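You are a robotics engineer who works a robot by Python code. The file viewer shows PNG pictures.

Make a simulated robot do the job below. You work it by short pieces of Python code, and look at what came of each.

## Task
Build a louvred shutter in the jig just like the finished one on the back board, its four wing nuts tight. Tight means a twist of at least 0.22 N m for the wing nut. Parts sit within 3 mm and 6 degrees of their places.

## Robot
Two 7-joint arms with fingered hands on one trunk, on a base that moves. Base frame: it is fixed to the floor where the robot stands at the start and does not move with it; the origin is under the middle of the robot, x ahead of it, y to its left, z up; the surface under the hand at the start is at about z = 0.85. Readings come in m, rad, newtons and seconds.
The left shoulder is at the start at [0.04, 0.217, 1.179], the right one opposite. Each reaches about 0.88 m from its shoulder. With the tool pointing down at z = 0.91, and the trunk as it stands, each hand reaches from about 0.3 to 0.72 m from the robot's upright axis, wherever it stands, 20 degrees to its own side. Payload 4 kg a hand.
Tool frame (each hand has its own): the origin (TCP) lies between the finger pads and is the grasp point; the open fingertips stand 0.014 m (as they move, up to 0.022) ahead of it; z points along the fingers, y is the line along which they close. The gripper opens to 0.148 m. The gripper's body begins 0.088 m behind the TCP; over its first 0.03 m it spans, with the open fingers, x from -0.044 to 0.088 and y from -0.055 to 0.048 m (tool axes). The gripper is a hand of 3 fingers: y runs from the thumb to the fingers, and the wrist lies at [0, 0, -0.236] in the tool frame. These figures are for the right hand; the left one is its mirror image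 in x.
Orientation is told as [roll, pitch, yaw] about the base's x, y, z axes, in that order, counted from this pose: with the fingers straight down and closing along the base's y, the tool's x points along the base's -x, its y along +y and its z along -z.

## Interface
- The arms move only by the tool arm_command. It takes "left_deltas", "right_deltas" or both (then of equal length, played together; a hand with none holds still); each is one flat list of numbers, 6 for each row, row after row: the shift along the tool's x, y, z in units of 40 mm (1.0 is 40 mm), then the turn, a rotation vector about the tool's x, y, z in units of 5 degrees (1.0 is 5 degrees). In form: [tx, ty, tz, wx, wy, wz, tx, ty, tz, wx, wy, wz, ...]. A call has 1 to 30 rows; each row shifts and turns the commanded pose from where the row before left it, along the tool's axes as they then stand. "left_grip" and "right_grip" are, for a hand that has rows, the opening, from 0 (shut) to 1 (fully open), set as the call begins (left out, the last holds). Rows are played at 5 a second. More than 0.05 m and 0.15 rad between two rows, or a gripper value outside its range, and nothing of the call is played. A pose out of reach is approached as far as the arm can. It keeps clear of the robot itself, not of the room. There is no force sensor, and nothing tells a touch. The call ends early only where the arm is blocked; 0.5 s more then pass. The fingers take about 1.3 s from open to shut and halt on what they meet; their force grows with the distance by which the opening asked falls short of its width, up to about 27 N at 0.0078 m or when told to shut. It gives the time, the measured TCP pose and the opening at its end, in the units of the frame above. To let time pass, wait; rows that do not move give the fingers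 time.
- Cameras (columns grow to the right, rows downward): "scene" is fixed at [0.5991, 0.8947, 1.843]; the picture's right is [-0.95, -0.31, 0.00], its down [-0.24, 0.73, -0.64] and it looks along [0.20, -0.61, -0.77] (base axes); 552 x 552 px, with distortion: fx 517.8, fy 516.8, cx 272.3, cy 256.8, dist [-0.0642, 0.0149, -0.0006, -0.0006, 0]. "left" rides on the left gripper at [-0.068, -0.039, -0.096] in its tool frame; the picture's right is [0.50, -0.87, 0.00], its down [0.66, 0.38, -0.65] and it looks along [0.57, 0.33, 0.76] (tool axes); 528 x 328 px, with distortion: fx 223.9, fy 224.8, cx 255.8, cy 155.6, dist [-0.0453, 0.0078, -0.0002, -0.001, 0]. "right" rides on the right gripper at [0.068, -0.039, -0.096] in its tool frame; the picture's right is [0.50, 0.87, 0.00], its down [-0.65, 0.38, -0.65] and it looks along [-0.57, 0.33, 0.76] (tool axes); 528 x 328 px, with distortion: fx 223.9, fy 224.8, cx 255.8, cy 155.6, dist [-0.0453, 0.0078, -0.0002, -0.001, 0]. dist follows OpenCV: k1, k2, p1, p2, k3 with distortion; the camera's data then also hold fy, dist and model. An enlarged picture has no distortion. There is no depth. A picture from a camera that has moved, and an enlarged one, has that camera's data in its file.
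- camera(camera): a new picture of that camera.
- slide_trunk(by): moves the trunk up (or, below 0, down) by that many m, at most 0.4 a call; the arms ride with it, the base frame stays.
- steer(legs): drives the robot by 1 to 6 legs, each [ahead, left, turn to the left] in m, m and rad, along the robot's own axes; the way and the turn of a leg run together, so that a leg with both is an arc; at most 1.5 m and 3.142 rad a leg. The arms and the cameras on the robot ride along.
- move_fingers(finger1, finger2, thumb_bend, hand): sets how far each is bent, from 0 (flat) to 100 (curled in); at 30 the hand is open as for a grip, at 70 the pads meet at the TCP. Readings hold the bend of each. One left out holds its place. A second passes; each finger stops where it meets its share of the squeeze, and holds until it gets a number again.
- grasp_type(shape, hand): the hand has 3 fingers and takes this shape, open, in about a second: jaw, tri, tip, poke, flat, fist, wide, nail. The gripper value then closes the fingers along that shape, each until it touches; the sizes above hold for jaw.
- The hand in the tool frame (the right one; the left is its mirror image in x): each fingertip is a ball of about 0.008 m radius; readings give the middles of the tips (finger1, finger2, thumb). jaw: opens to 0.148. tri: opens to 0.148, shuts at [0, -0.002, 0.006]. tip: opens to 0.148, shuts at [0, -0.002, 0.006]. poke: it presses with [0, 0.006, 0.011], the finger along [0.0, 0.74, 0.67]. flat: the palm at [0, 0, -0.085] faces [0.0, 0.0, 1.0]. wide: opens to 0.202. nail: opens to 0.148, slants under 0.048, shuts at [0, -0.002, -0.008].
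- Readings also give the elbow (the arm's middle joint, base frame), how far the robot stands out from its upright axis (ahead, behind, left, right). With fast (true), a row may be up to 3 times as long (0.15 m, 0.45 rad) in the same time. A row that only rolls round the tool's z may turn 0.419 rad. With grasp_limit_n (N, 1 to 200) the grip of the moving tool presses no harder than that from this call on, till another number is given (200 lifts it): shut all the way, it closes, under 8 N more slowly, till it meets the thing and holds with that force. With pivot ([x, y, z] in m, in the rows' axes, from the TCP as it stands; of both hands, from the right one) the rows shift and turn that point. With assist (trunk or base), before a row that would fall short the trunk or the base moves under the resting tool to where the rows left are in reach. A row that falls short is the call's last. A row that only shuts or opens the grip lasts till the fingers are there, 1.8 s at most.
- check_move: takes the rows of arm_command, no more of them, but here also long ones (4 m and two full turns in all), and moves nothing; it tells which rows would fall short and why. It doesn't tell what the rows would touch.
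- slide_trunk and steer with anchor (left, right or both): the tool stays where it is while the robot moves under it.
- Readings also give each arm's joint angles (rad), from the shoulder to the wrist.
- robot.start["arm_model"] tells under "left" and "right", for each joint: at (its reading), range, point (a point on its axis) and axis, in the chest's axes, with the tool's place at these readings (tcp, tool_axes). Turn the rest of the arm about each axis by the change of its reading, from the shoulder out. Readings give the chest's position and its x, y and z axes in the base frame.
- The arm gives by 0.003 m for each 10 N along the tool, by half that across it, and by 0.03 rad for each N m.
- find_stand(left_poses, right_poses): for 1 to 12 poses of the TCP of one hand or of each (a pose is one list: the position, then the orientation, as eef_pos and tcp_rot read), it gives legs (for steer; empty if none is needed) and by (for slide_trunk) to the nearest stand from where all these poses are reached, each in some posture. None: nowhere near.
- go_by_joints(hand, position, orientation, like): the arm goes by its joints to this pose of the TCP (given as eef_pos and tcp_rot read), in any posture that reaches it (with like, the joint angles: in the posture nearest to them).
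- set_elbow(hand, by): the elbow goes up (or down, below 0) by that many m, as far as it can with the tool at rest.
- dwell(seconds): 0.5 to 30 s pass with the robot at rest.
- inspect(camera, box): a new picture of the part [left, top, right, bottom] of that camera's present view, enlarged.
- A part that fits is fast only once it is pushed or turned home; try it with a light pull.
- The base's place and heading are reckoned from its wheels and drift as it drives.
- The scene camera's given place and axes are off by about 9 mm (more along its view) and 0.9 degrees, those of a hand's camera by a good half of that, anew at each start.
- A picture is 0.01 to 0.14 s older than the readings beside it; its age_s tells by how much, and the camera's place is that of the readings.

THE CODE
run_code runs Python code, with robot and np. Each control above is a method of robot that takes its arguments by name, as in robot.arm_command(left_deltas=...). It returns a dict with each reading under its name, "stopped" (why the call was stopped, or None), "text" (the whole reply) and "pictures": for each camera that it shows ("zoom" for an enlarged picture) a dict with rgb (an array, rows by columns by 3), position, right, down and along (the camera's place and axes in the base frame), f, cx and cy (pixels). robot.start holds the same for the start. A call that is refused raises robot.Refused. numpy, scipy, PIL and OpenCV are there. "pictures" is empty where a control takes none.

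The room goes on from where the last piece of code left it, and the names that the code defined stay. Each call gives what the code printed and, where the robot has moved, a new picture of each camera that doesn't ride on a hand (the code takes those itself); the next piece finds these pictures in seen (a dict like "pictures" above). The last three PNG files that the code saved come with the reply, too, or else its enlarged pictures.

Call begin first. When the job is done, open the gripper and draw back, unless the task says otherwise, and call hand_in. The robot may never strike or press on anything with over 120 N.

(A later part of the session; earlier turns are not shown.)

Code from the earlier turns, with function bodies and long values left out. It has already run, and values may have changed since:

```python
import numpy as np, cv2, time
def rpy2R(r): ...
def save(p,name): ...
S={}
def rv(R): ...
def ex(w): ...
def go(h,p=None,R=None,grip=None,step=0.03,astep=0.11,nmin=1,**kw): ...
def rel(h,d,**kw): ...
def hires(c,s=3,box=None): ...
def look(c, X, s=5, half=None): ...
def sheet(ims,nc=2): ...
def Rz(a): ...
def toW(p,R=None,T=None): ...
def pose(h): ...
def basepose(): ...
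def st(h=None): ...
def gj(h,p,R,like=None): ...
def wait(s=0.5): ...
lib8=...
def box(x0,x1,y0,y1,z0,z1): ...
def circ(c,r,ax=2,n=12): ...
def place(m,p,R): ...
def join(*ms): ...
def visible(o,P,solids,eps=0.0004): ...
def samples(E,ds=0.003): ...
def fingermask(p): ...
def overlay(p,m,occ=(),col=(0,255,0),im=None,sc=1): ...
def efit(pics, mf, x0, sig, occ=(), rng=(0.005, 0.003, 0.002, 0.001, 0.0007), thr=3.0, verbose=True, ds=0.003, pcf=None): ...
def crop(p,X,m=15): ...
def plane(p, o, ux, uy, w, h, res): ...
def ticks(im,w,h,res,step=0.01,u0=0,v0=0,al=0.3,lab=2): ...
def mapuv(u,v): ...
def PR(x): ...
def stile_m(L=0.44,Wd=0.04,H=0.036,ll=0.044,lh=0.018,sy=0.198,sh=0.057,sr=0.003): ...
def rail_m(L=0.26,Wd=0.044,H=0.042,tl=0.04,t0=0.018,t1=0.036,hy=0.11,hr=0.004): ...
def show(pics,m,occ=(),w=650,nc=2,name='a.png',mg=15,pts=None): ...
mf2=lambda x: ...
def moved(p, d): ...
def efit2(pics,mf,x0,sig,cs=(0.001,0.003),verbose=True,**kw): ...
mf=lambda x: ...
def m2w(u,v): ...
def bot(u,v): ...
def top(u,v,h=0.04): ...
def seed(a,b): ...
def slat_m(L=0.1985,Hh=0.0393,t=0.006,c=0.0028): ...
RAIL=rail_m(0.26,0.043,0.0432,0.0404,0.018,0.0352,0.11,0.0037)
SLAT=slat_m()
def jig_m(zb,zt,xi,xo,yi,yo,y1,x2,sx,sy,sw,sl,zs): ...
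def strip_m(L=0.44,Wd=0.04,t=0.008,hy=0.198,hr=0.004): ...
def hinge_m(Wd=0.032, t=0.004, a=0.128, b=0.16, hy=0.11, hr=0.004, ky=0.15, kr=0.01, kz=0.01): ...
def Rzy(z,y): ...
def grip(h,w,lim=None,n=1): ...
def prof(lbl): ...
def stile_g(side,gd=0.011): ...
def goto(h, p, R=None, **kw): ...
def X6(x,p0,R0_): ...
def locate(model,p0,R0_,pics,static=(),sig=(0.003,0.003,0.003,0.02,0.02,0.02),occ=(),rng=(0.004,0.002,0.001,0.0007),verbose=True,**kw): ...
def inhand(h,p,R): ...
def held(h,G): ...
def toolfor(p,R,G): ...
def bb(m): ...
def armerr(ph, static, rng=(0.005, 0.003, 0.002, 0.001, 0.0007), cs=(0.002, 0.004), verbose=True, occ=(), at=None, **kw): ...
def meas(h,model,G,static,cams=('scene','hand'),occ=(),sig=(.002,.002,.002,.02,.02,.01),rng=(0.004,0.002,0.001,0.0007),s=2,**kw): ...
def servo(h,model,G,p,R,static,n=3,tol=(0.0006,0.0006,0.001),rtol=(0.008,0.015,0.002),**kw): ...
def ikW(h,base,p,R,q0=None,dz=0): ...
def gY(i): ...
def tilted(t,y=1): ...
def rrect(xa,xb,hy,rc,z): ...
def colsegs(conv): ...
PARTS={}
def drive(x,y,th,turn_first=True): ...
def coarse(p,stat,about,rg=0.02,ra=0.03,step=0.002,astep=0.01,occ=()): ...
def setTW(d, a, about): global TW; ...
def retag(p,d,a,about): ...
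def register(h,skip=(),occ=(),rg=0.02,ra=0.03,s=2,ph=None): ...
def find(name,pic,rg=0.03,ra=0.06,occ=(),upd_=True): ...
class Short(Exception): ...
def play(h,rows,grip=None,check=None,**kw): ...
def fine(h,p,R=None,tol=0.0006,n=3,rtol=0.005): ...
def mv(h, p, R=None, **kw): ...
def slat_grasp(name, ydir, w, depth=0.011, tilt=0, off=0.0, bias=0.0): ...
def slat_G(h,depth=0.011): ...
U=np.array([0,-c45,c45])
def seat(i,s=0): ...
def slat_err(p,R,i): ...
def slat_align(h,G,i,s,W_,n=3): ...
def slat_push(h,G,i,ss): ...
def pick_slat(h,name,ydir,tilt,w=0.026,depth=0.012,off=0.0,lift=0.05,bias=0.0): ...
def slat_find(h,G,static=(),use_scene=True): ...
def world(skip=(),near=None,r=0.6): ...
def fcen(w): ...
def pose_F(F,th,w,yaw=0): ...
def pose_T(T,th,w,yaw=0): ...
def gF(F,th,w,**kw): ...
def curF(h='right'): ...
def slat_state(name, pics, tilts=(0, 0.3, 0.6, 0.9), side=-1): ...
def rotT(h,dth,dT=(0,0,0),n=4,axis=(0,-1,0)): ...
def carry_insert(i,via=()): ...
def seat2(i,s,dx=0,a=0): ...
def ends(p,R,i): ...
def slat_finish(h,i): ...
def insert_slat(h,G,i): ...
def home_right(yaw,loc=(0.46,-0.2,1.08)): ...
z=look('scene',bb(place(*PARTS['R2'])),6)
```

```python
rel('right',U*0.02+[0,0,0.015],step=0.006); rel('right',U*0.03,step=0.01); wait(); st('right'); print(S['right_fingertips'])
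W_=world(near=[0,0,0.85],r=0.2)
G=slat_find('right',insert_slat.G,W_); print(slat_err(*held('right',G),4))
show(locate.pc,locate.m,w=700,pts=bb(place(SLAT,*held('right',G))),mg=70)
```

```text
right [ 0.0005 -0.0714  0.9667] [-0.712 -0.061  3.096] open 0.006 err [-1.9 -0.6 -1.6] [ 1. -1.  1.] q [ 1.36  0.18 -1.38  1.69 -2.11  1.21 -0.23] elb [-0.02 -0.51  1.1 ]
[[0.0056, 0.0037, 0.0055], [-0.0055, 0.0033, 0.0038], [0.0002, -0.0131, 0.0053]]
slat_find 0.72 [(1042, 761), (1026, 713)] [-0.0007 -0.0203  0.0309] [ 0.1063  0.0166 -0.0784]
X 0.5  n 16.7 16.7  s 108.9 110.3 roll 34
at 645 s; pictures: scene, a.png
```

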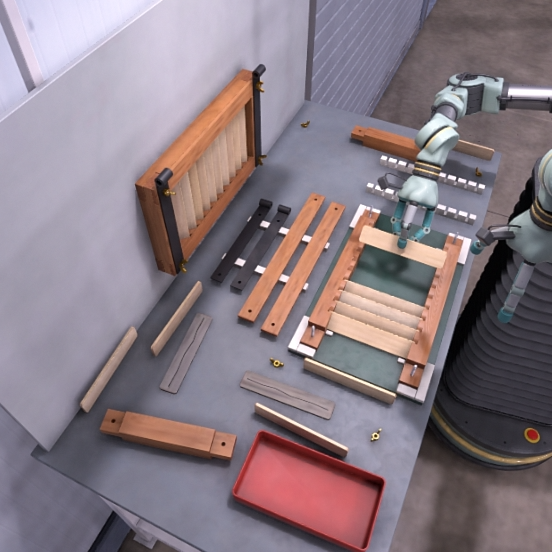

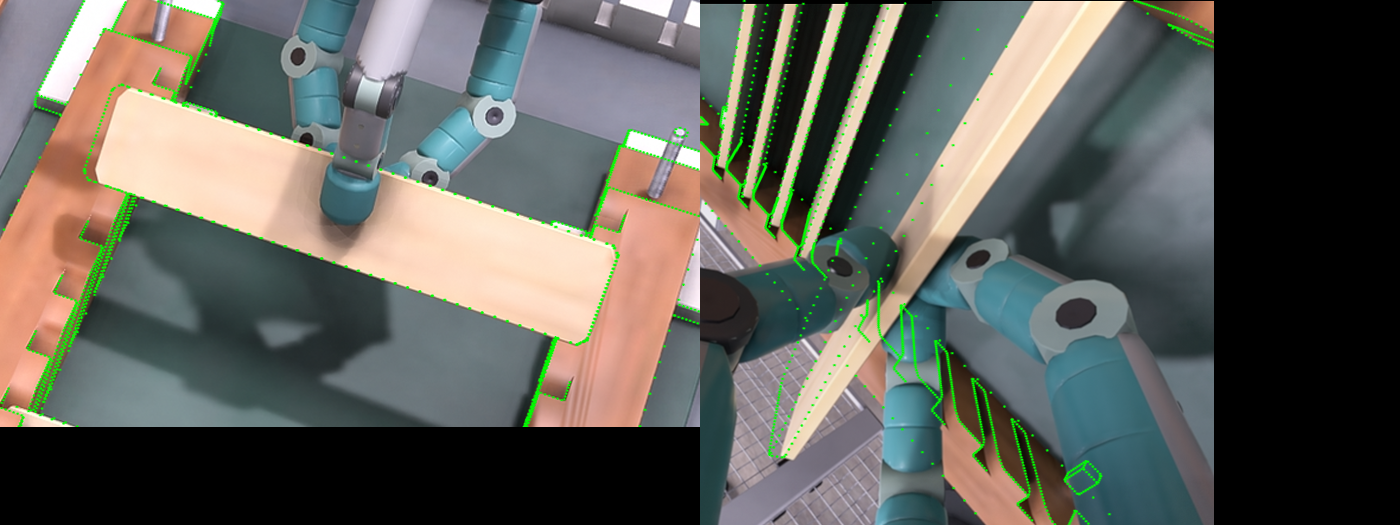

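```python
lib8=lib8.replace("M.append((j[good],(uv+n*off[:,None])[good],n[good],s[good],w[good],len(j)))","M.append((j[good],(uv+n*off[:,None])[good],n[good],s[good],w[good],len(j),I[j]))")
lib8=lib8.replace("    efit.info=info;efit.sd=sd\n","    efit.info=info;efit.sd=sd\n    efit.own=lambda ne,M=M,rr=rr,I=I:[(0,0) if m is None else (int((m[6]<ne).sum()),int(((np.abs(r)<0.0005)&(I[m[0]]<ne)).sum())) for m,r in zip(M,rr)]\n")
open('lib8.py','w').write(lib8); exec(lib8)
lib14=r'''
def hfit(h,model,G,pics,static=(),piv=(0,0,0.005),gs=(0.001,0.0007,0.001,0.03,0.03,0.02),arm=(0.0012,0.003),rng=(0.003,0.002,0.001,0.0007),ds=0.003,**kw):
    # held part: 6 in-hand changes (tool axes, about piv), 6 arm errors, 6 per other hand camera
    pt,Rt=pose(h);piv=np.array(piv,float);stat=join(*static) if len(static) else None
    oth=[i for i,p in enumerate(pics) if p['cam'] not in('scene',h)]
    def Gx(x):
        Q=ex(x[3:6]);return piv+Q@(G[0]-piv)+x[:3],Q@G[1]
    def Wx(x):
        g=Gx(x);Q=ex(x[9:12]);return pt+x[6:9]+Q@Rt@g[0],Q@Rt@g[1]
    def mf(x):
        m=place(model,*Wx(x));return m if stat is None else (np.concatenate([m[0],stat[0]]),m[1]+stat[1])
    def pcf(x,i,p):
        if p['cam']==h: return moved(p,np.r_[x[6:9]+ex(x[9:12])@(p['position']-pt)-(p['position']-pt),x[9:12]])
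        if i in oth: return moved(p,x[12+6*oth.index(i):18+6*oth.index(i)])
        return p
    sig=np.r_[gs,[arm[0]]*3,[arm[1]]*3,([0.0015]*3+[0.004]*3)*len(oth)]
    x=efit(pics,mf,np.zeros(len(sig)),sig,pcf=pcf,rng=rng,verbose=False,ds=ds,**kw)
    own=efit.own(len(model[0]))
    hfit.own=own;hfit.q=[round(b/max(a,1),2) for a,b in own];hfit.x=x;locate.m=mf(x);locate.pc=[pcf(x,i,p) for i,p in enumerate(pics)]
    hfit.Gcam=Gx(x)
    return Wx(x)
def hpics(h,model,G,s=2,other=()):
    return [look('scene',bb(place(model,*held(h,G))),5,14),hires(h,s)]+list(other)
def slat_find(h,G=None,static=()):
    G0=slat_G(h,0.009) if G is None else G;T=np.array(S[h+'_fingertips']);piv=np.array([0,((T[0]+T[1])/2+T[2])[1]/2,0.005])
    pics=hpics(h,SLAT,G0);best=None
    for rl in(-0.05,-0.2,0.1,0.25):
        for yw,pt_ in((0,0),(0.05,0),(-0.05,0),(0,0.1),(0,-0.1)):
            Q=ex([rl,pt_,yw]);G1=(piv+Q@(G0[0]-piv),Q@G0[1])
            hfit(h,SLAT,G1,pics,(),piv,(0.003,0.0008,0.003,0.1,0.1,0.06),rng=(0.006,0.003,0.0015,0.001),ds=0.004)
            sc=np.mean(hfit.q)
            if best is None or sc>best[0]: best=(sc,hfit.Gcam)
        if best[0]>0.72: break
    p1,R1=hfit(h,SLAT,best[1],pics,static,piv)
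    G=inhand(h,p1,R1);print('slat_find',round(best[0],2),hfit.q,G[0],rv(G[1]@slat_G(h)[1].T))
    return G
'''
open('lib14.py','w').write(lib14); exec(lib14)
G=slat_find('right',None,W_); print(slat_err(*held('right',G),4), hfit.x[6:]*1e3)
show(locate.pc,locate.m,w=700,pts=bb(place(SLAT,*held('right',G))),mg=70)
```

```text
slat_find 0.8 [0.65, 0.91] [-0.0002 -0.0043  0.0325] [-0.0444  0.0141 -0.0165]
X -0.2  n 6.5 -5.1  s 108.7 109.6 roll -117 [ 0.5528  2.066   0.2674 -0.3436 -3.7699 -1.7295]
at 645 s; pictures: a.png
```

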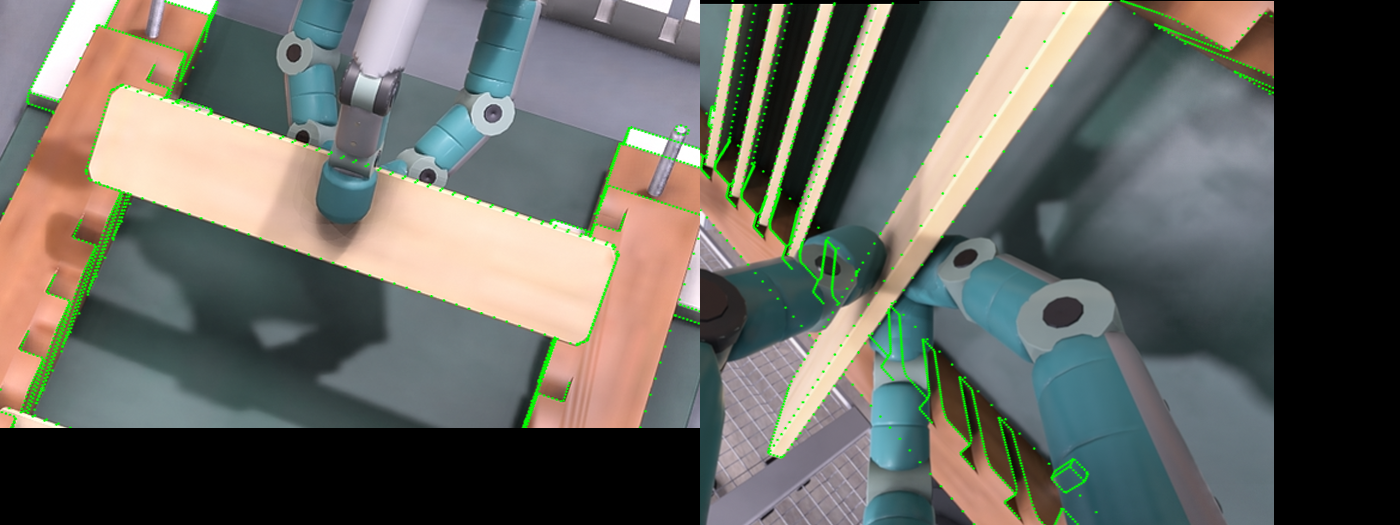

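```python
lib14=lib14.replace("rng=(0.003,0.002,0.001,0.0007),ds=0.003,**kw):","rng=(0.003,0.002,0.001,0.0007),ds=0.003,a0=None,**kw):").replace("x=efit(pics,mf,np.zeros(len(sig)),sig,","x0=np.zeros(len(sig));x0[6:12]=0 if a0 is None else a0\n    x=efit(pics,mf,x0,sig,")
open('lib14.py','w').write(lib14); exec(lib14)
def insert_slat(h,G,i):
    W_=world(near=[0,0,0.85],r=0.2);DX=0.0003;state={'G':hfit.Gcam,'a':hfit.x[6:12]}
    def M(G,loose=False):
        wait();pics=hpics(h,SLAT,G)
        for gs,rng in (((.001,.0007,.001,.03,.03,.02),(0.003,0.002,0.001,0.0007)),((.002,.001,.002,.08,.1,.04),(0.008,0.005,0.003,0.002,0.001,0.0007))):
            p1,R1=hfit(h,SLAT,state['G'],pics,W_,(0,-0.004,0.005),gs,rng=rng,a0=state['a']*0.7)
            if hfit.q[0]>0.5 and hfit.q[1]>0.6: break
        print('  meas',slat_err(p1,R1,i),hfit.q)
        if not(hfit.q[0]>0.45 and hfit.q[1]>0.55): insert_slat.G=G; bad(); raise Short('poor fit')
        state['G']=hfit.Gcam;state['a']=hfit.x[6:12]
        insert_slat.G=inhand(h,p1,R1);return insert_slat.G,ends(p1,R1,i)
    def bad():
        print('NOT OK'); show(locate.pc,locate.m,w=700,pts=bb(place(SLAT,*held(h,insert_slat.G))),mg=110,name='b.png'); return False
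    def to(G,s,dx,a,k=1.0,rot=True):
        pt,Rt=toolfor(*seat2(i,s,dx,a),G);pm,Rm=pose(h)
        if not(rot and np.linalg.norm(rv(Rt@Rm.T))>0.007): Rt=None;pt=pm+seat2(i,s,dx,a)[0]-held(h,G)[0]
        d=pt-pm;d=U*(d@U)+k*(d-U*(d@U));mv(h,pm+d,Rt,step=0.003,check=False)
    goto(h,*toolfor(*seat2(i,0.064,DX),G),step=0.015); st(h)
    G,e=M(G)
    for s in(0.056,0.052,0.050,0.050,0.050):
        to(G,s,DX,0,0.8); G,e=M(G)
        if np.abs(e[1]).max()>0.004: return bad()
        if s<0.053 and abs(e[0]-DX)<0.0008 and np.abs(e[1]).max()<0.0012 and abs(e[3])<0.035: break
    else: return bad()
    to(G,0.040,DX,0,0.3,False); print('  read',slat_err(*held(h,G),i))
    to(G,0.031,DX,0,0.7,False); G,e=M(G)
    if e[2].max()>0.037 or e[2].min()<0.024: return bad()
    if abs(e[2][0]-e[2][1])<0.004: to(G,0.024,DX,0,0.7,False)
    slat_finish(h,i); return True
def carry_insert(i,via=()):
    for p_,R_ in via: go('right',p_,R_)
    G=slat_G('right',0.009); go('right',*toolfor(*seat(i,0.10),G)); wait()
    G=slat_find('right',None,world(near=[0,0,0.85],r=0.2)); carry_insert.G=G
    assert min(hfit.q)>0.55 and np.abs(rv(G[1]@slat_G('right')[1].T)).max()<0.25
    return insert_slat('right',G,i)
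ok=carry_insert(4)
```

```text
slat_find 0.86 [0.7, 0.92] [-0.0001 -0.0043  0.0339] [-0.0463  0.0139 -0.0141]
right [ 0.0016 -0.0432  0.9326] [-0.833 -0.02  -3.137] open 0.006 err [-1.8 -2.4 -2.6] [ 0. -3.  2.] q [ 1.23  0.16 -1.38  1.63 -2.14  1.04 -0.3 ] elb [-0.03 -0.49  1.06]
  meas X 0.7  n 1.7 1.7  s 65.4 65.3 roll 2 [0.88, 0.92]
  meas X 0.5  n 1.2 1.1  s 56.7 56.7 roll 0 [0.9, 0.9]
  meas X -0.0  n -0.5 -2.7  s 51.4 51.2 roll -36 [0.67, 0.92]
  meas X 0.5  n -2.0 0.6  s 49.4 50.0 roll -7 [0.72, 0.94]
  meas X -0.1  n -0.1 0.3  s 49.0 49.8 roll 145 [0.75, 0.65]
  meas X 0.6  n 0.6 -0.2  s 51.3 51.1 roll 10 [0.9, 0.62]
  read X 0.6  n -0.0 -0.8  s 39.3 39.1 roll 10
  meas X 0.5  n 0.5 0.0  s 31.0 30.6 roll 9 [0.94, 0.63]
final X -0.0  n 1.0 0.6  s -0.1 -0.1 roll 26 [(1030, 693), (1017, 739)]
at 664 s; pictures: scene, b.png
```

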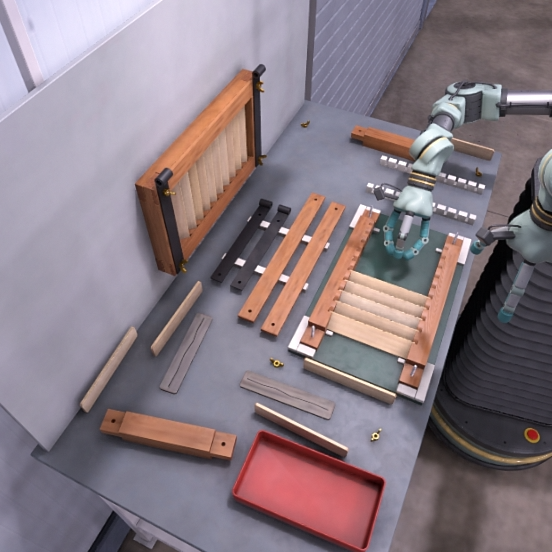

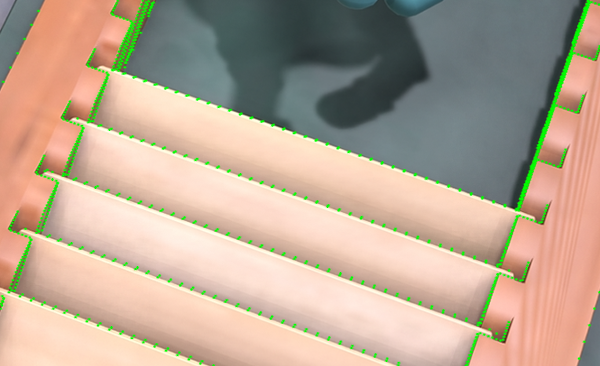

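```python
go('right',[0.03,-0.2,1.02],[0,0,np.pi]); go('right',[0.0,-0.58,0.97],[0,0,np.pi])
z=look('scene',bb(place(*PARTS['R1'])),6); find('R1',z,rg=0.004,ra=0.02)
G=pick_slat('right','R1',[0,-1,0],0.0,w=0.028)
ok=carry_insert(5,[([0.02,-0.55,0.99],[0,0,np.pi]),([0.03,-0.2,1.02],[0,0,np.pi])])
```

```text
loc [-0.0437 -0.6079  0.85  ] rot [0.     0.     1.5546] d [-0.3  0.   0.   0.   0.  -3.4] sd [0.1 0.1 0.  0.  0.  2.1] [(169, 151)] []
R1 score 12.2 0
right [-0.045  -0.6147  0.9184] [-0.004  0.001  3.124] open 0.0286 err [-0.9 -3.1  0.4] [ 3. -1.  3.] q [ 1.83  1.3  -1.95  2.23 -2.12  1.7  -1.01] elb [-0.21 -0.84  1.2 ]
armerr mm [-0.3  1.3  1.1] mrad [ 0.9  0.3 -2.1] sd [1.5 0.6 1.1 3.  3.6 1.4] [(111, 108)]
gripped 0.0056 [[0.0068, 0.0054, 0.0046], [-0.0041, 0.0051, 0.005], [0.0003, -0.0115, 0.006]]
loc [-0.0427 -0.615   0.8991] rot [-0.0436 -0.0429 -1.5979] d [  0.4  -0.9   0.  -58.8   2.   -9.8] sd [0.1 0.9 0.6 4.8 3.4 4.2] [(324, 282), (113, 101)] [[-0.1, -0.1, -0.1]]
G [ 0.0004 -0.0022  0.0337] [-0.0589 -0.0009  0.0098]
slat_find 0.86 [0.73, 0.91] [ 0.001  -0.003   0.0328] [-0.0608  0.0027  0.0051]
right [ 0.     -0.0734  0.9317] [-0.849  0.003 -3.131] open 0.0054 err [-1.6 -1.8 -2.1] [-1. -6.  1.] q [ 1.21  0.24 -1.36  1.74 -2.17  1.04 -0.3 ] elb [-0.03 -0.53  1.06]
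  meas X 0.1  n 0.7 1.1  s 63.8 63.8 roll 8 [0.75, 0.92]
  meas X 0.2  n -0.8 0.5  s 54.4 54.9 roll -2 [0.89, 0.93]
  meas X 0.9  n 0.3 1.1  s 52.2 52.1 roll 7 [0.91, 0.93]
  read X -0.3  n 1.5 2.4  s 40.4 40.4 roll 7
  meas X 0.0  n -0.2 0.4  s 31.3 31.4 roll 7 [0.94, 0.93]
final X -0.0  n 0.7 0.3  s -0.0 0.2 roll 20 [(1023, 695), (1099, 789)]
at 702 s; pictures: scene, a.png, b.png
```

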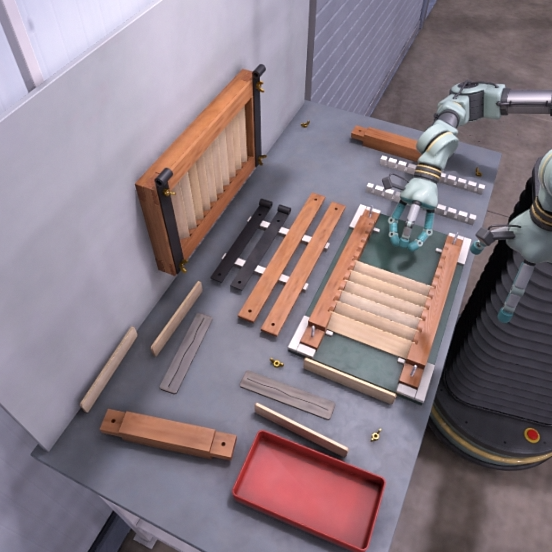

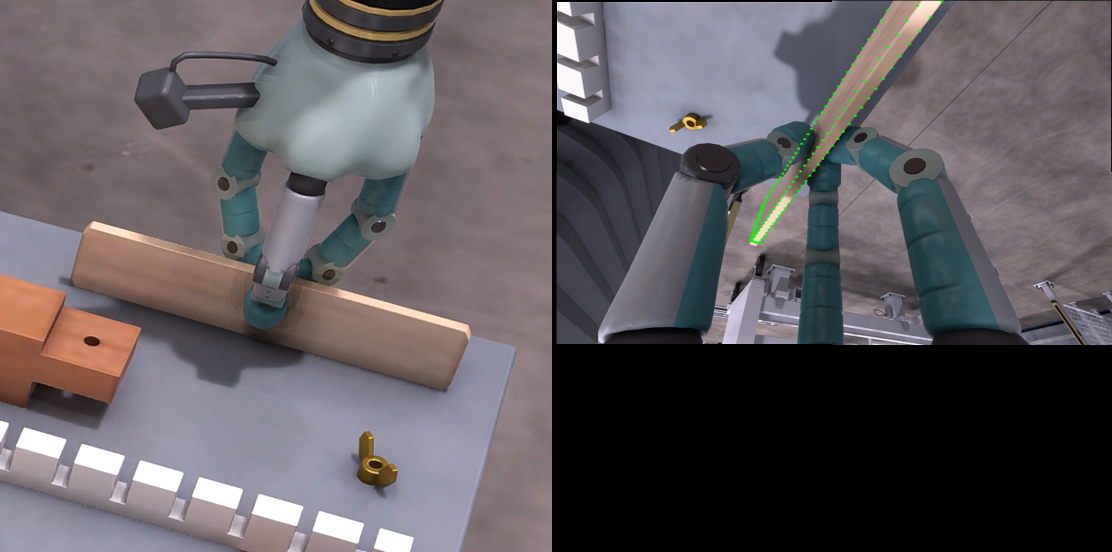

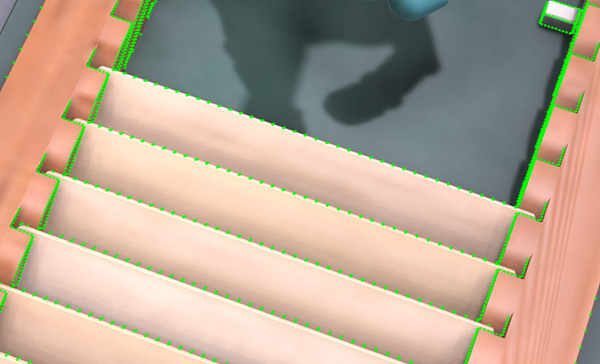

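```python
go('right',[0.0,-0.25,1.06],[0,0,np.pi]); home_right(2.0,loc=(0.45,-0.15,1.08))
drive(-0.43,0.22,0.06)
go('right',[0.0,0.12,1.04],[0,0,0.7],grip=1); wait(); st('right'); ph=register('right',rg=0.026); assert register.ok
go('right',[0.02,0.3,1.0],[0,0,0.3]); wait(); ph2=hires('right',2); z=look('scene',[[-0.14,0.38,0.85],[0.16,0.46,0.89]],5)
def rim_m(x): # tray's near rim: y, yaw, z
    return place((np.array([[[-0.1,0,0],[0.1,0,0]]]),[]),np.array([0,x[0],x[2]]),Rz(x[1]))
ims=[ticks(plane(p_,[0.03,0.42,zz],[1,0,0],[0,1,0],0.2,0.08,0.0004),0.2,0.08,0.0004,0.01,0.03,0.42,al=0.2) for zz in(0.88,0.89) for p_ in(z,ph2)]
save(sheet(ims,2),'a.png')
```

```text
drive None [-0.4291  0.2308  0.0589]
right [0.0001 0.1208 1.0401] [0.003 0.    0.701] open 0.1474 err [0.1 0.8 0.1] [2. 2. 1.] q [ 1.71  0.61 -1.41  2.03 -2.1   2.15  1.62] elb [-0.05 -0.15  1.23]
register: shift mm [-0.7 -3.5] turn mrad 0.7 dz 0.8 tilt [3.2 1.1] score 10.44/7.62 [(1819, 1079)] base [-0.4299  0.227   0.0596]
at 716 s; pictures: scene, a.png
```

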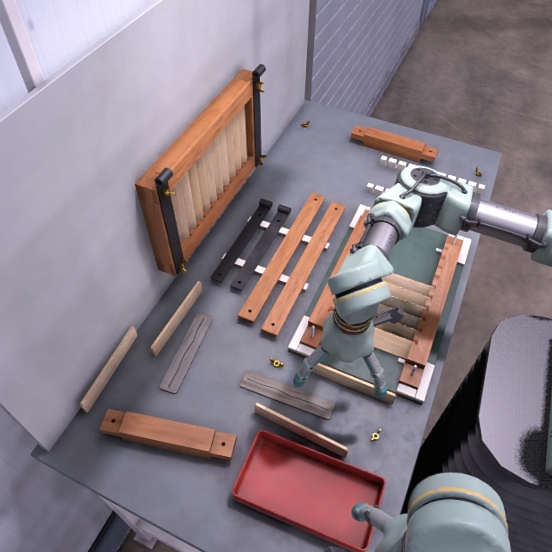

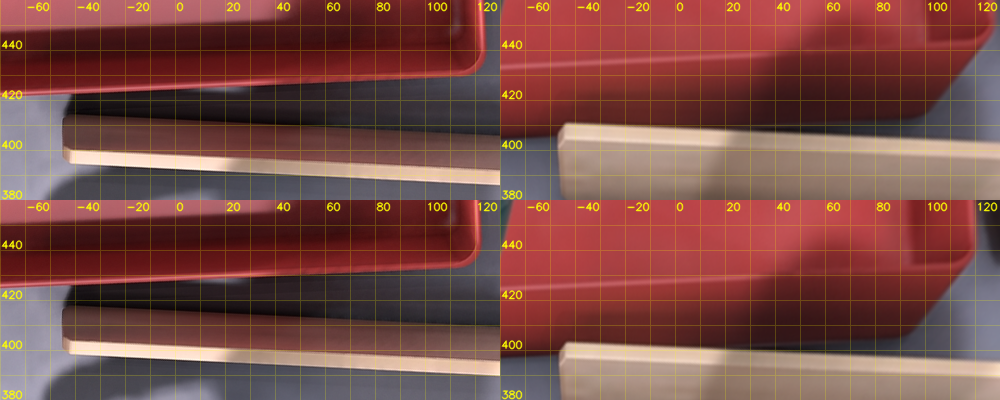

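```python
go('right',[0.01,0.26,0.99],[0,0,1.8]); go('right',[0.005,0.255,0.97],[0,0,np.pi])
G=pick_slat('right','L1',[0,-1,0],0.0,w=0.027)
ok=carry_insert(6,[([0.0,0.25,1.0],[0,0,np.pi]),([0.0,-0.1,1.02],[0,0,np.pi])])
```

```text
right [0.0048 0.2542 0.9174] [-0.001  0.     3.138] open 0.0269 err [ 1.8 -0.2  1.4] [ 1. -0. -2.] q [ 1.68  0.23 -1.79  1.82 -2.    1.62 -0.42] elb [-0.01 -0.02  1.21]
armerr mm [ 0.2  1.1 -0.1] mrad [-1.5 -5.6 -4.8] sd [0.2 0.1 0.2 0.4 0.9 0.4] [(994, 486)]
gripped 0.0064 [[0.0057, 0.0053, 0.0056], [-0.0052, 0.0042, 0.0048], [0.0004, -0.013, 0.0064]]
loc [0.004  0.2551 0.9011] rot [-0.0528 -0.0172 -1.6049] d [  0.8  -2.5  -0.8 -45.3  22.7 -30.4] sd [0.2 0.3 0.6 3.4 5.9 2.6] [(703, 452), (962, 532)] [[-1.5, 0.6, 1.2]]
G [ 0.0008 -0.0016  0.0349] [-0.0454 -0.0225  0.0305]
slat_find 0.88 [0.85, 0.92] [-0.0013 -0.0033  0.0312] [-0.0559 -0.0053  0.0235]
right [ 0.0023 -0.1046  0.9303] [-0.84   0.023 -3.128] open 0.0064 err [ 0.6  1.8 -0.8] [ 1. -1. -6.] q [ 1.59  1.39 -1.91  1.65 -1.06  1.32 -2.  ] elb [-0.26 -0.33  1.17]
  meas X 0.6  n -1.0 -0.7  s 63.4 64.1 roll -3 [0.8, 0.92]
  meas X 0.4  n 1.2 1.4  s 56.0 56.7 roll -2 [0.81, 0.94]
  meas X 0.3  n -0.3 -0.0  s 52.2 53.0 roll -4 [0.77, 0.93]
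  read X -0.2  n -0.9 -0.6  s 40.0 40.9 roll -4
  meas X 0.8  n 0.5 0.3  s 30.1 31.5 roll -2 [0.95, 0.94]
final X -0.0  n 0.4 -0.0  s 0.3 0.6 roll 11 [(1068, 762), (1145, 835)]
at 756 s; pictures: scene, a.png, b.png
```

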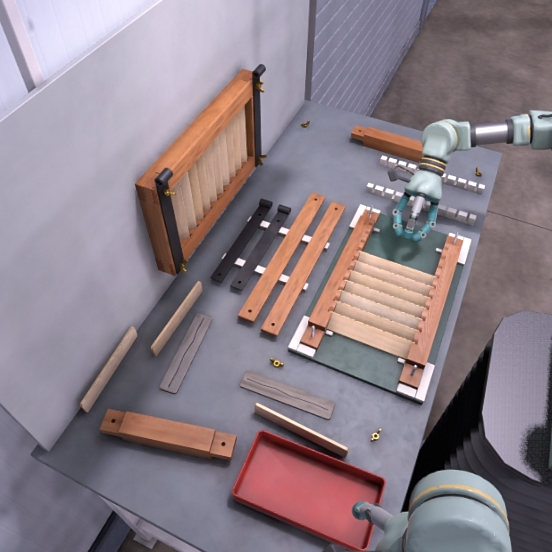

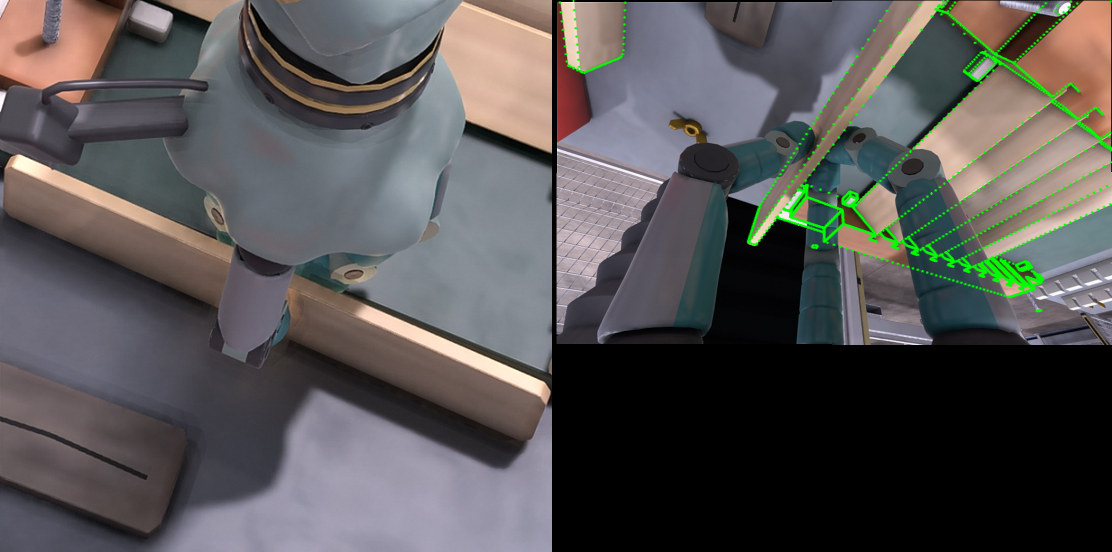

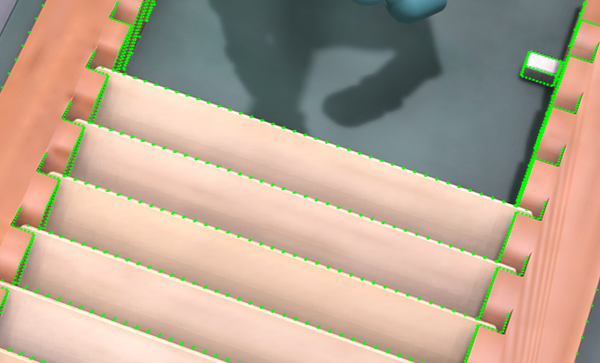

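```python
go('right',[0.0,-0.08,1.03],[0,0,np.pi]); go('right',[0.02,0.2,1.02],[0,0,1.6]); go('right',[0.05,0.385,0.97],[0.3,0,-0.05])
G=pick_slat('right','L2',[0,1,0],0.3,w=0.024)
go('right',[0.04,0.35,1.02],[0,0,0.2]); go('right',[0.02,0.2,1.04],[0,0,1.7]); go('right',[0.02,0.05,1.04],[0,0,np.pi])
drive(-0.44,-0.02,0.06)
go('right',[0.0,-0.18,1.0],[-0.6,0,np.pi]); wait(); ph=register('right',occ=place(SLAT,*held('right',G))[1]); assert register.ok
ok=carry_insert(7)
```

```text
right [0.0542 0.4001 0.9196] [ 0.299 -0.002 -0.048] open 0.0239 err [0.8 1.3 1.1] [-1. -2.  1.] q [ 1.35  0.01 -1.35  1.44 -2.34  1.75  2.52] elb [-0.02  0.06  1.11]
armerr mm [ 0.  -0.2  0. ] mrad [-1.3  0.5 -3.5] sd [0.4 0.2 0.4 1.9 1.  0.7] [(330, 239)]
gripped 0.0063 [[0.0063, 0.0053, 0.0043], [-0.0059, 0.0045, 0.0058], [-0.0002, -0.013, 0.0064]]
loc [0.0535 0.4051 0.9048] rot [ 0.2418 -0.2668  1.4251] d [ -0.3  -0.3   1.9  31.5   4.6 -82.4] sd [0.2 0.2 0.3 3.7 2.1 1. ] [(152, 121), (351, 250)] [[-1.4, -0.9, 0.1]]
G [ 0.0003 -0.0038  0.0321] [-0.0311 -0.0184  0.0806]
drive None [-0.4336 -0.018   0.0666]
register: shift mm [-2.9 -0.6] turn mrad -10.0 dz -0.2 tilt [ 0.4 -1.9] score 14.40/12.10 [(1011, 686)] base [-0.4349 -0.0143  0.0566]
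slat_find 0.92 [0.88, 0.94] [ 0.0004 -0.0052  0.0327] [-0.0222 -0.0137  0.0631]
right [ 0.0004 -0.1395  0.9317] [-0.808  0.058 -3.105] open 0.0068 err [-0.1 -0.3  0.3] [ 1. -3. -2.] q [ 1.34  1.07 -1.55  2.02 -1.45  0.94 -1.12] elb [-0.18 -0.53  1.13]
  meas X 0.7  n -1.8 -1.1  s 64.0 64.7 roll -1 [0.82, 0.93]
  meas X 0.2  n 0.1 0.7  s 54.4 54.6 roll 2 [0.85, 0.94]
  meas X 0.9  n -0.6 0.0  s 53.3 53.5 roll 3 [0.87, 0.94]
  read X 0.8  n -0.6 -0.0  s 39.3 39.5 roll 3
  meas X -0.8  n -0.2 -0.6  s 31.1 30.6 roll 24 [0.84, 0.95]
final X -0.0  n 0.9 0.4  s -0.3 0.1 roll 26 [(1061, 849), (1154, 838)]
at 810 s; pictures: scene, a.png, b.png
```

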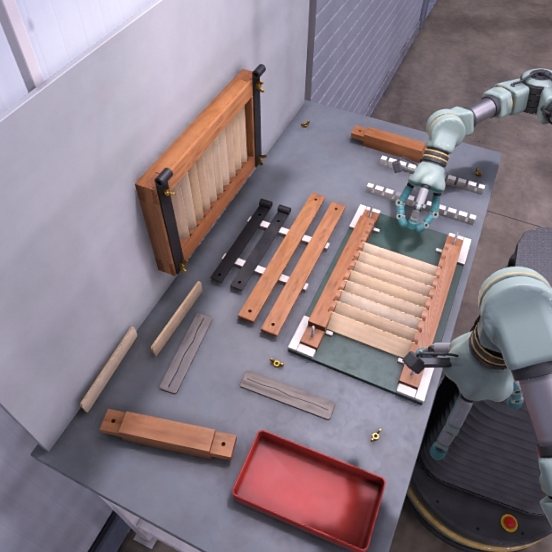

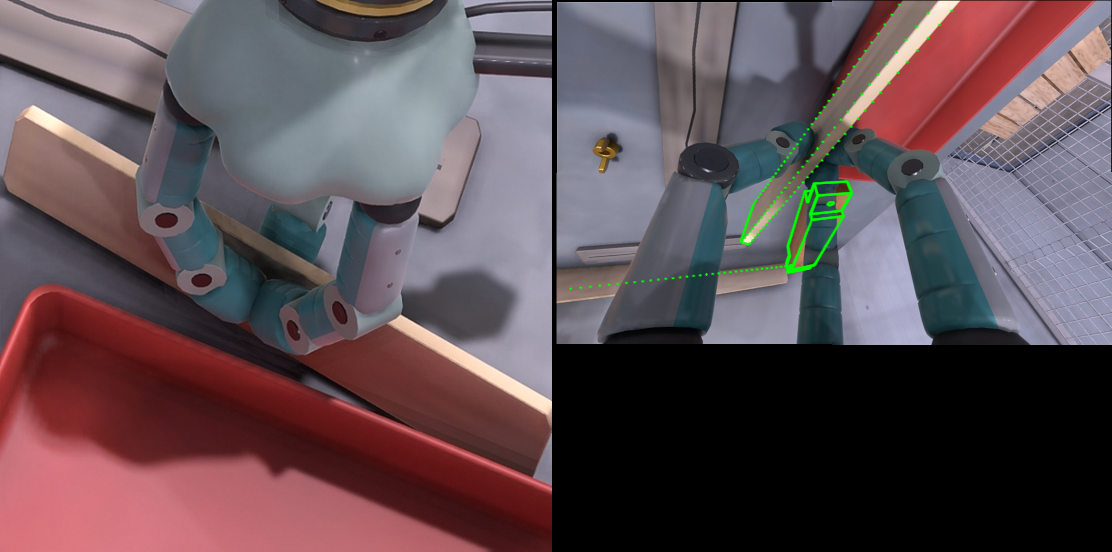

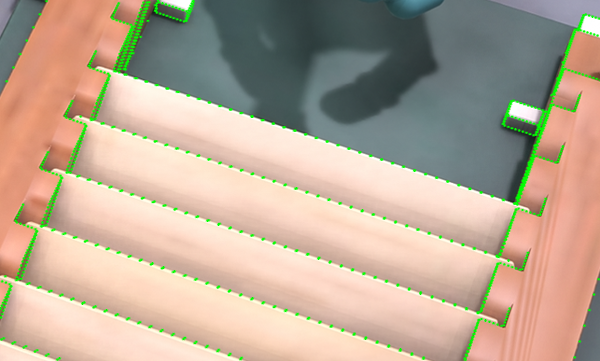

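```python
def slat_find(h,G=None,static=(),off=0.0):
    G0=slat_G(h,0.009) if G is None else G;G0[0][0]-=off;T=np.array(S[h+'_fingertips']);piv=np.array([0,((T[0]+T[1])/2+T[2])[1]/2,0.005])
    pics=hpics(h,SLAT,G0);best=None
    for rl in(-0.05,-0.2,0.1,0.25):
        for yw,pt_ in((0,0),(0.05,0),(-0.05,0),(0,0.1),(0,-0.1)):
            Q=ex([rl,pt_,yw]);G1=(piv+Q@(G0[0]-piv),Q@G0[1])
            hfit(h,SLAT,G1,pics,(),piv,(0.003,0.0008,0.003,0.1,0.1,0.06),rng=(0.006,0.003,0.0015,0.001),ds=0.004)
            sc=np.mean(hfit.q)
            if best is None or sc>best[0]: best=(sc,hfit.Gcam)
        if best[0]>0.72: break
    p1,R1=hfit(h,SLAT,best[1],pics,static,piv)
    G=inhand(h,p1,R1);print('slat_find',round(best[0],2),hfit.q,G[0],rv(G[1]@slat_G(h)[1].T))
    return G
def carry_insert(i,via=(),off=0.0):
    for p_,R_ in via: go('right',p_,R_)
    G=slat_G('right',0.009); G[0][0]-=off; go('right',*toolfor(*seat(i,0.10),G)); wait()
    G=slat_find('right',None,world(near=[0,0,0.85],r=0.2),off); carry_insert.G=G
    assert min(hfit.q)>0.55 and np.abs(rv(G[1]@slat_G('right')[1].T)).max()<0.25
    return insert_slat('right',G,i)
go('right',[0.0,-0.22,1.06],[0,0,np.pi]); home_right(3.0,loc=(0.45,-0.15,1.08))
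drive(-0.435,0.26,0.85)
go('right',[0.1,0.2,1.03],[0,0,4.0],grip=1); wait(); st('right'); ph=register('right',rg=0.026); assert register.ok
go('right',[0.33,0.29,0.97],[0.3,0,4.65]); st('right')
G=pick_slat('right','L3',[1,0,0],0.33,w=0.026,off=0.015,lift=0.015)
```

```text
drive None [-0.4465  0.2578  0.8456]
right [0.1008 0.1994 1.0279] [ 0.005 -0.001 -2.285] open 0.1467 err [ 0.8 -0.6 -2.1] [-4. -3. -2.] q [ 2.1   1.53 -1.79  2.13 -2.23  2.3  -1.8 ] elb [ 0.04 -0.06  1.19]
register: shift mm [-2.   0.6] turn mrad 6.8 dz 0.7 tilt [-2.2  0.4] score 12.24/8.81 [(1999, 1135)] base [-0.4489  0.2546  0.8524]
right [0.3311 0.2906 0.9706] [ 0.299 -0.001 -1.636] open 0.1467 err [1.1 0.6 0.6] [-1.  1. -2.] q [ 1.84  1.13 -1.92  1.36 -2.21  1.64 -2.48] elb [0.09 0.07 1.21]
right [0.4079 0.2884 0.9188] [ 0.326 -0.001 -1.583] open 0.0251 err [ 0.8 -1.9 -1.5] [-4.  0. -3.] q [ 1.64  0.99 -1.85  0.89 -2.04  1.4  -2.73] elb [0.11 0.12 1.18]
armerr mm [ 1.5 -1.7 -0.1] mrad [-1.9  2.1  0.3] sd [0.2 0.2 0.2 0.4 1.2 0.4] [(297, 244)]
gripped 0.0045 [[0.0054, 0.0049, 0.0054], [-0.0065, 0.0051, 0.0049], [-0.0002, -0.012, 0.0058]]
loc [0.4149 0.2751 0.8674] rot [ 0.0164 -0.3995  0.0129] d [  2.9  -2.1   1.4  14.6 -73.6  27.1] sd [0.4 1.6 0.9 6.9 3.6 3.9] [(232, 128), (207, 180)] [[-0.0, -0.6, 0.5]]
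G [-0.0171 -0.0012  0.0334] [-0.0735  0.0233 -0.0206]
at 837 s; pictures: scene, a.png
```

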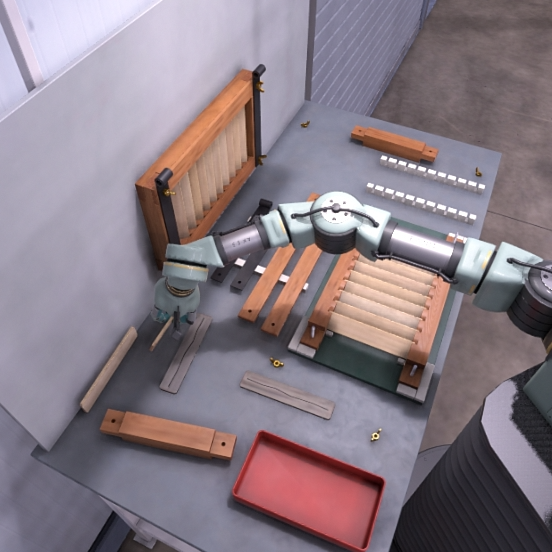

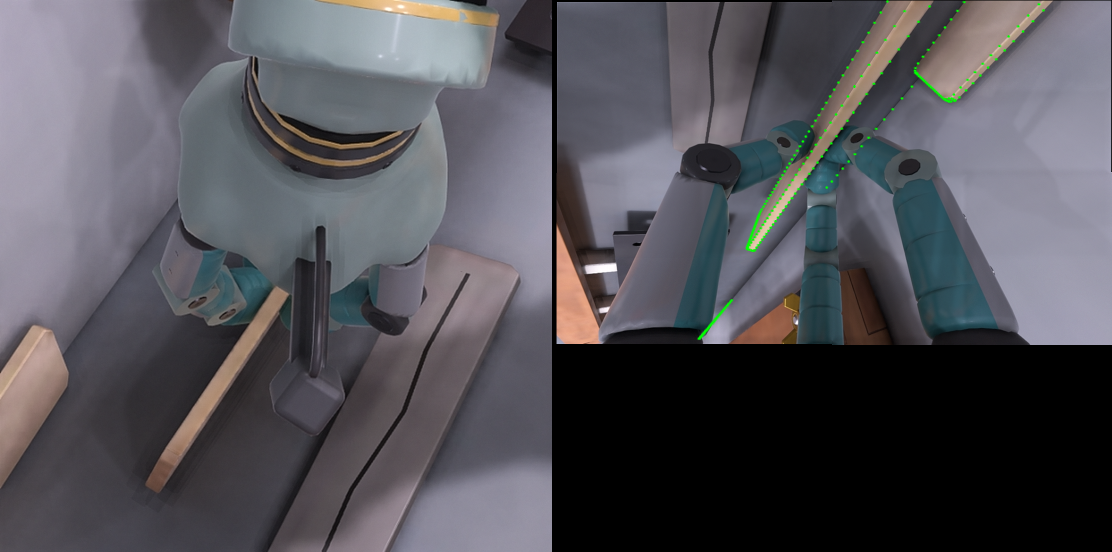

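```python
rel('right',[-0.04,0.005,0.02],step=0.012); go('right',[0.28,0.29,1.0],[0.2,0,4.5]); go('right',[0.1,0.28,1.05],[0,0,3.9])
drive(-0.445,-0.08,0.06); st('right')
go('right',[0.0,-0.24,1.0],[-0.6,0,np.pi]); wait(); ph=register('right',occ=place(SLAT,*held('right',G))[1],rg=0.026); assert register.ok
ok=carry_insert(8,off=0.017)
```

```text
drive None [-0.4405 -0.0832  0.0794]
right [-0.0296 -0.4519  1.0498] [ 0.    -0.004  3.117] open 0.0047 err [0. 0. 0.] [0. 0. 0.] q [ 2.04  1.29 -1.74  2.03 -2.11  2.2  -1.5 ] elb [-0.24 -0.63  1.23]
register: shift mm [-7.3 -2.9] turn mrad -14.3 dz -0.3 tilt [ 2.  -2.9] score 13.84/11.99 [(721, 510)] base [-0.4455 -0.0797  0.0652]
slat_find 0.88 [0.86, 0.94] [-0.0138 -0.0031  0.0334] [-0.0734  0.0402 -0.0059]
right [ 0.016  -0.1703  0.9328] [-0.863 -0.035 -3.111] open 0.0047 err [0.2 1.3 0.9] [3. 3. 1.] q [ 1.28  0.98 -1.46  1.91 -1.4   1.   -1.12] elb [-0.15 -0.56  1.11]
  meas X 0.5  n 0.5 0.2  s 64.8 64.2 roll 1 [0.95, 0.92]
  meas X -0.5  n -0.5 -0.9  s 55.7 55.1 roll 4 [0.91, 0.86]
  meas X 0.6  n 0.6 0.3  s 52.6 52.1 roll 1 [0.94, 0.9]
  read X 0.3  n -2.6 -2.9  s 39.0 38.4 roll 1
  meas X 0.3  n 0.7 -0.1  s 33.0 29.1 roll -15 [0.88, 0.89]
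final X -0.0  n 0.8 0.5  s -0.4 -0.1 roll 27 [(1083, 863), (1274, 908)]
at 865 s; pictures: scene, b.png
```

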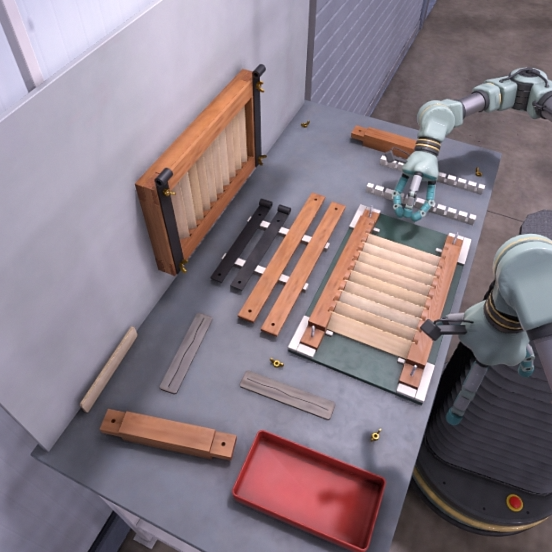

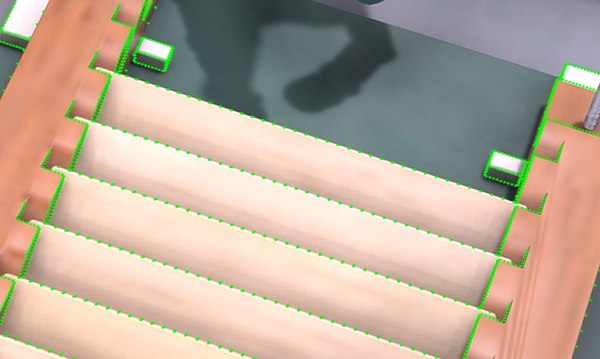

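```python
go('right',[0.0,-0.28,1.06],[0,0,np.pi]); home_right(2.6,loc=(0.48,-0.12,1.08))
drive(-0.44,0.36,0.75)
go('right',[0.12,0.4,1.03],[0,0,3.4],grip=1); wait(); st('right'); ph=register('right',rg=0.026); assert register.ok
_,pr,Rr=PARTS['railL']
n=Rr[:,0]*np.sign(-Rr[1,0]); Rg=Rzy([0,0,-1],n); pg=pr+[0,0,0.031]+n*0.009
goto('right',pg+[0,0,0.06],Rg,grip=0.08/0.148); wait(); st('right')
ph=hires('right',2); d,w=armerr(ph,world(near=pg,r=0.35))
save(overlay(armerr.p,join(*world(near=pg,r=0.35)),sc=0.7),'a.png')
```

```text
drive None [-0.4392  0.3455  0.7162]
right [0.1214 0.4008 1.0309] [-0.001 -0.003 -2.89 ] open 0.1475 err [1.4 0.8 0.9] [ 0.  3. -7.] q [ 1.95  1.03 -1.77  1.87 -2.01  2.   -0.94] elb [0.08 0.12 1.24]
register: shift mm [-2. -1.] turn mrad 7.6 dz 0.5 tilt [0.9 1.1] score 9.16/7.52 [(1524, 744)] base [-0.4407  0.3403  0.7237]
right [0.2796 0.5062 0.9409] [-0.004  0.001 -2.906] open 0.0794 err [-0.7  0.1  2.1] [ 4. -0. -1.] q [ 1.65  0.56 -1.8   0.79 -1.94  1.78 -1.42] elb [0.09 0.29 1.2 ]
armerr mm [-2.5 -0.3  0.4] mrad [ 3.1 -0.8  1.6] sd [0.4 0.2 0.3 0.5 0.6 0.7] [(735, 268)]
at 882 s; pictures: scene, a.png
```

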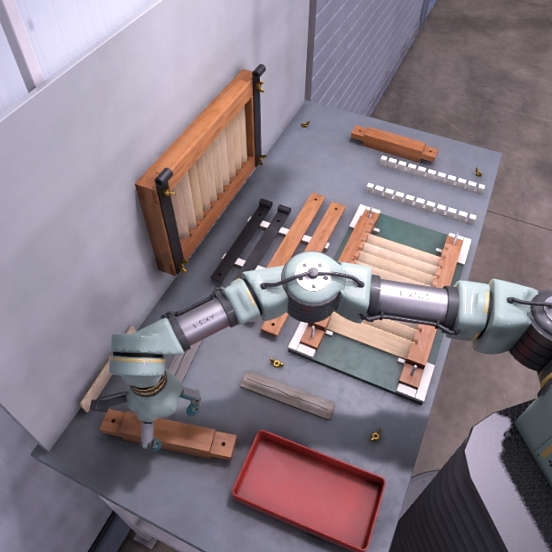

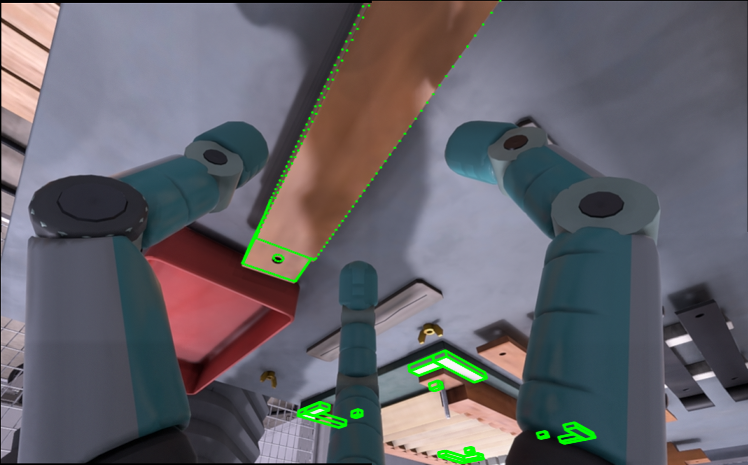

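```python
pq=pg-d*[1,1,0]
mv('right',pq+[0,0,0.025],step=0.012); fine('right',pq+[0,0,0.025],n=2); mv('right',pq,step=0.008)
grip('right',0,lim=11); wait(2.0); print(S['right_opening'],S['right_fingertips'])
G=inhand('right',pr+d*[-1,-1,0],Rr); del PARTS['railL']
rel('right',[0,0,0.012],step=0.004); wait(); print(S['right_opening'],S['right_fingertips'])
def held_find(h,model,G,static=(),piv=(0,-0.009,0.005),other=(),starts=((0,0,0),(0,0,0.04),(0,0,-0.04),(0,0.04,0),(0,-0.04,0),(0.08,0,0),(-0.08,0,0)),good=0.68,cams=None):
    piv=np.array(piv);pics=hpics(h,model,G,other=other);best=None
    for s_ in starts:
        Q=ex(s_);G1=(piv+Q@(G[0]-piv),Q@G[1])
        hfit(h,model,G1,pics,(),piv,(0.003,0.003,0.003,0.06,0.04,0.04),rng=(0.008,0.005,0.003,0.0015,0.001),ds=0.005)
        sc=np.mean(hfit.q)
        if best is None or sc>best[0]: best=(sc,hfit.Gcam,hfit.x[6:12])
        if best[0]>good: break
    p1,R1=hfit(h,model,best[1],pics,static,piv,(0.0015,0.0015,0.0015,0.03,0.02,0.02),a0=best[2])
    G=inhand(h,p1,R1);print('held_find',round(best[0],2),hfit.q,'p',p1,'rot',rv(R1),'G',G[0],'arm',(hfit.x[6:12]*1e3).round(1))
    return G
G=held_find('right',RAIL,G,world(near=pg,r=0.3))
show(locate.pc,locate.m,w=600,pts=bb(place(RAIL,*held('right',G))),mg=50)
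```

```text
0.053 [[0.025, 0.0163, 0.0051], [-0.0233, 0.0162, 0.0043], [-0.0004, -0.0383, 0.0062]]
0.053 [[0.0246, 0.015, 0.0046], [-0.0228, 0.0154, 0.0039], [-0.0004, -0.0383, 0.0062]]
held_find 0.85 [0.79, 0.94] p [0.2784 0.5159 0.8607] rot [-0.0044  0.0181  1.8067] G [-0.0019 -0.0107  0.0313] arm [-0.6 -0.3 -0.5 -2.1 -0.5 -0.2]
at 891 s; pictures: scene, a.png
```

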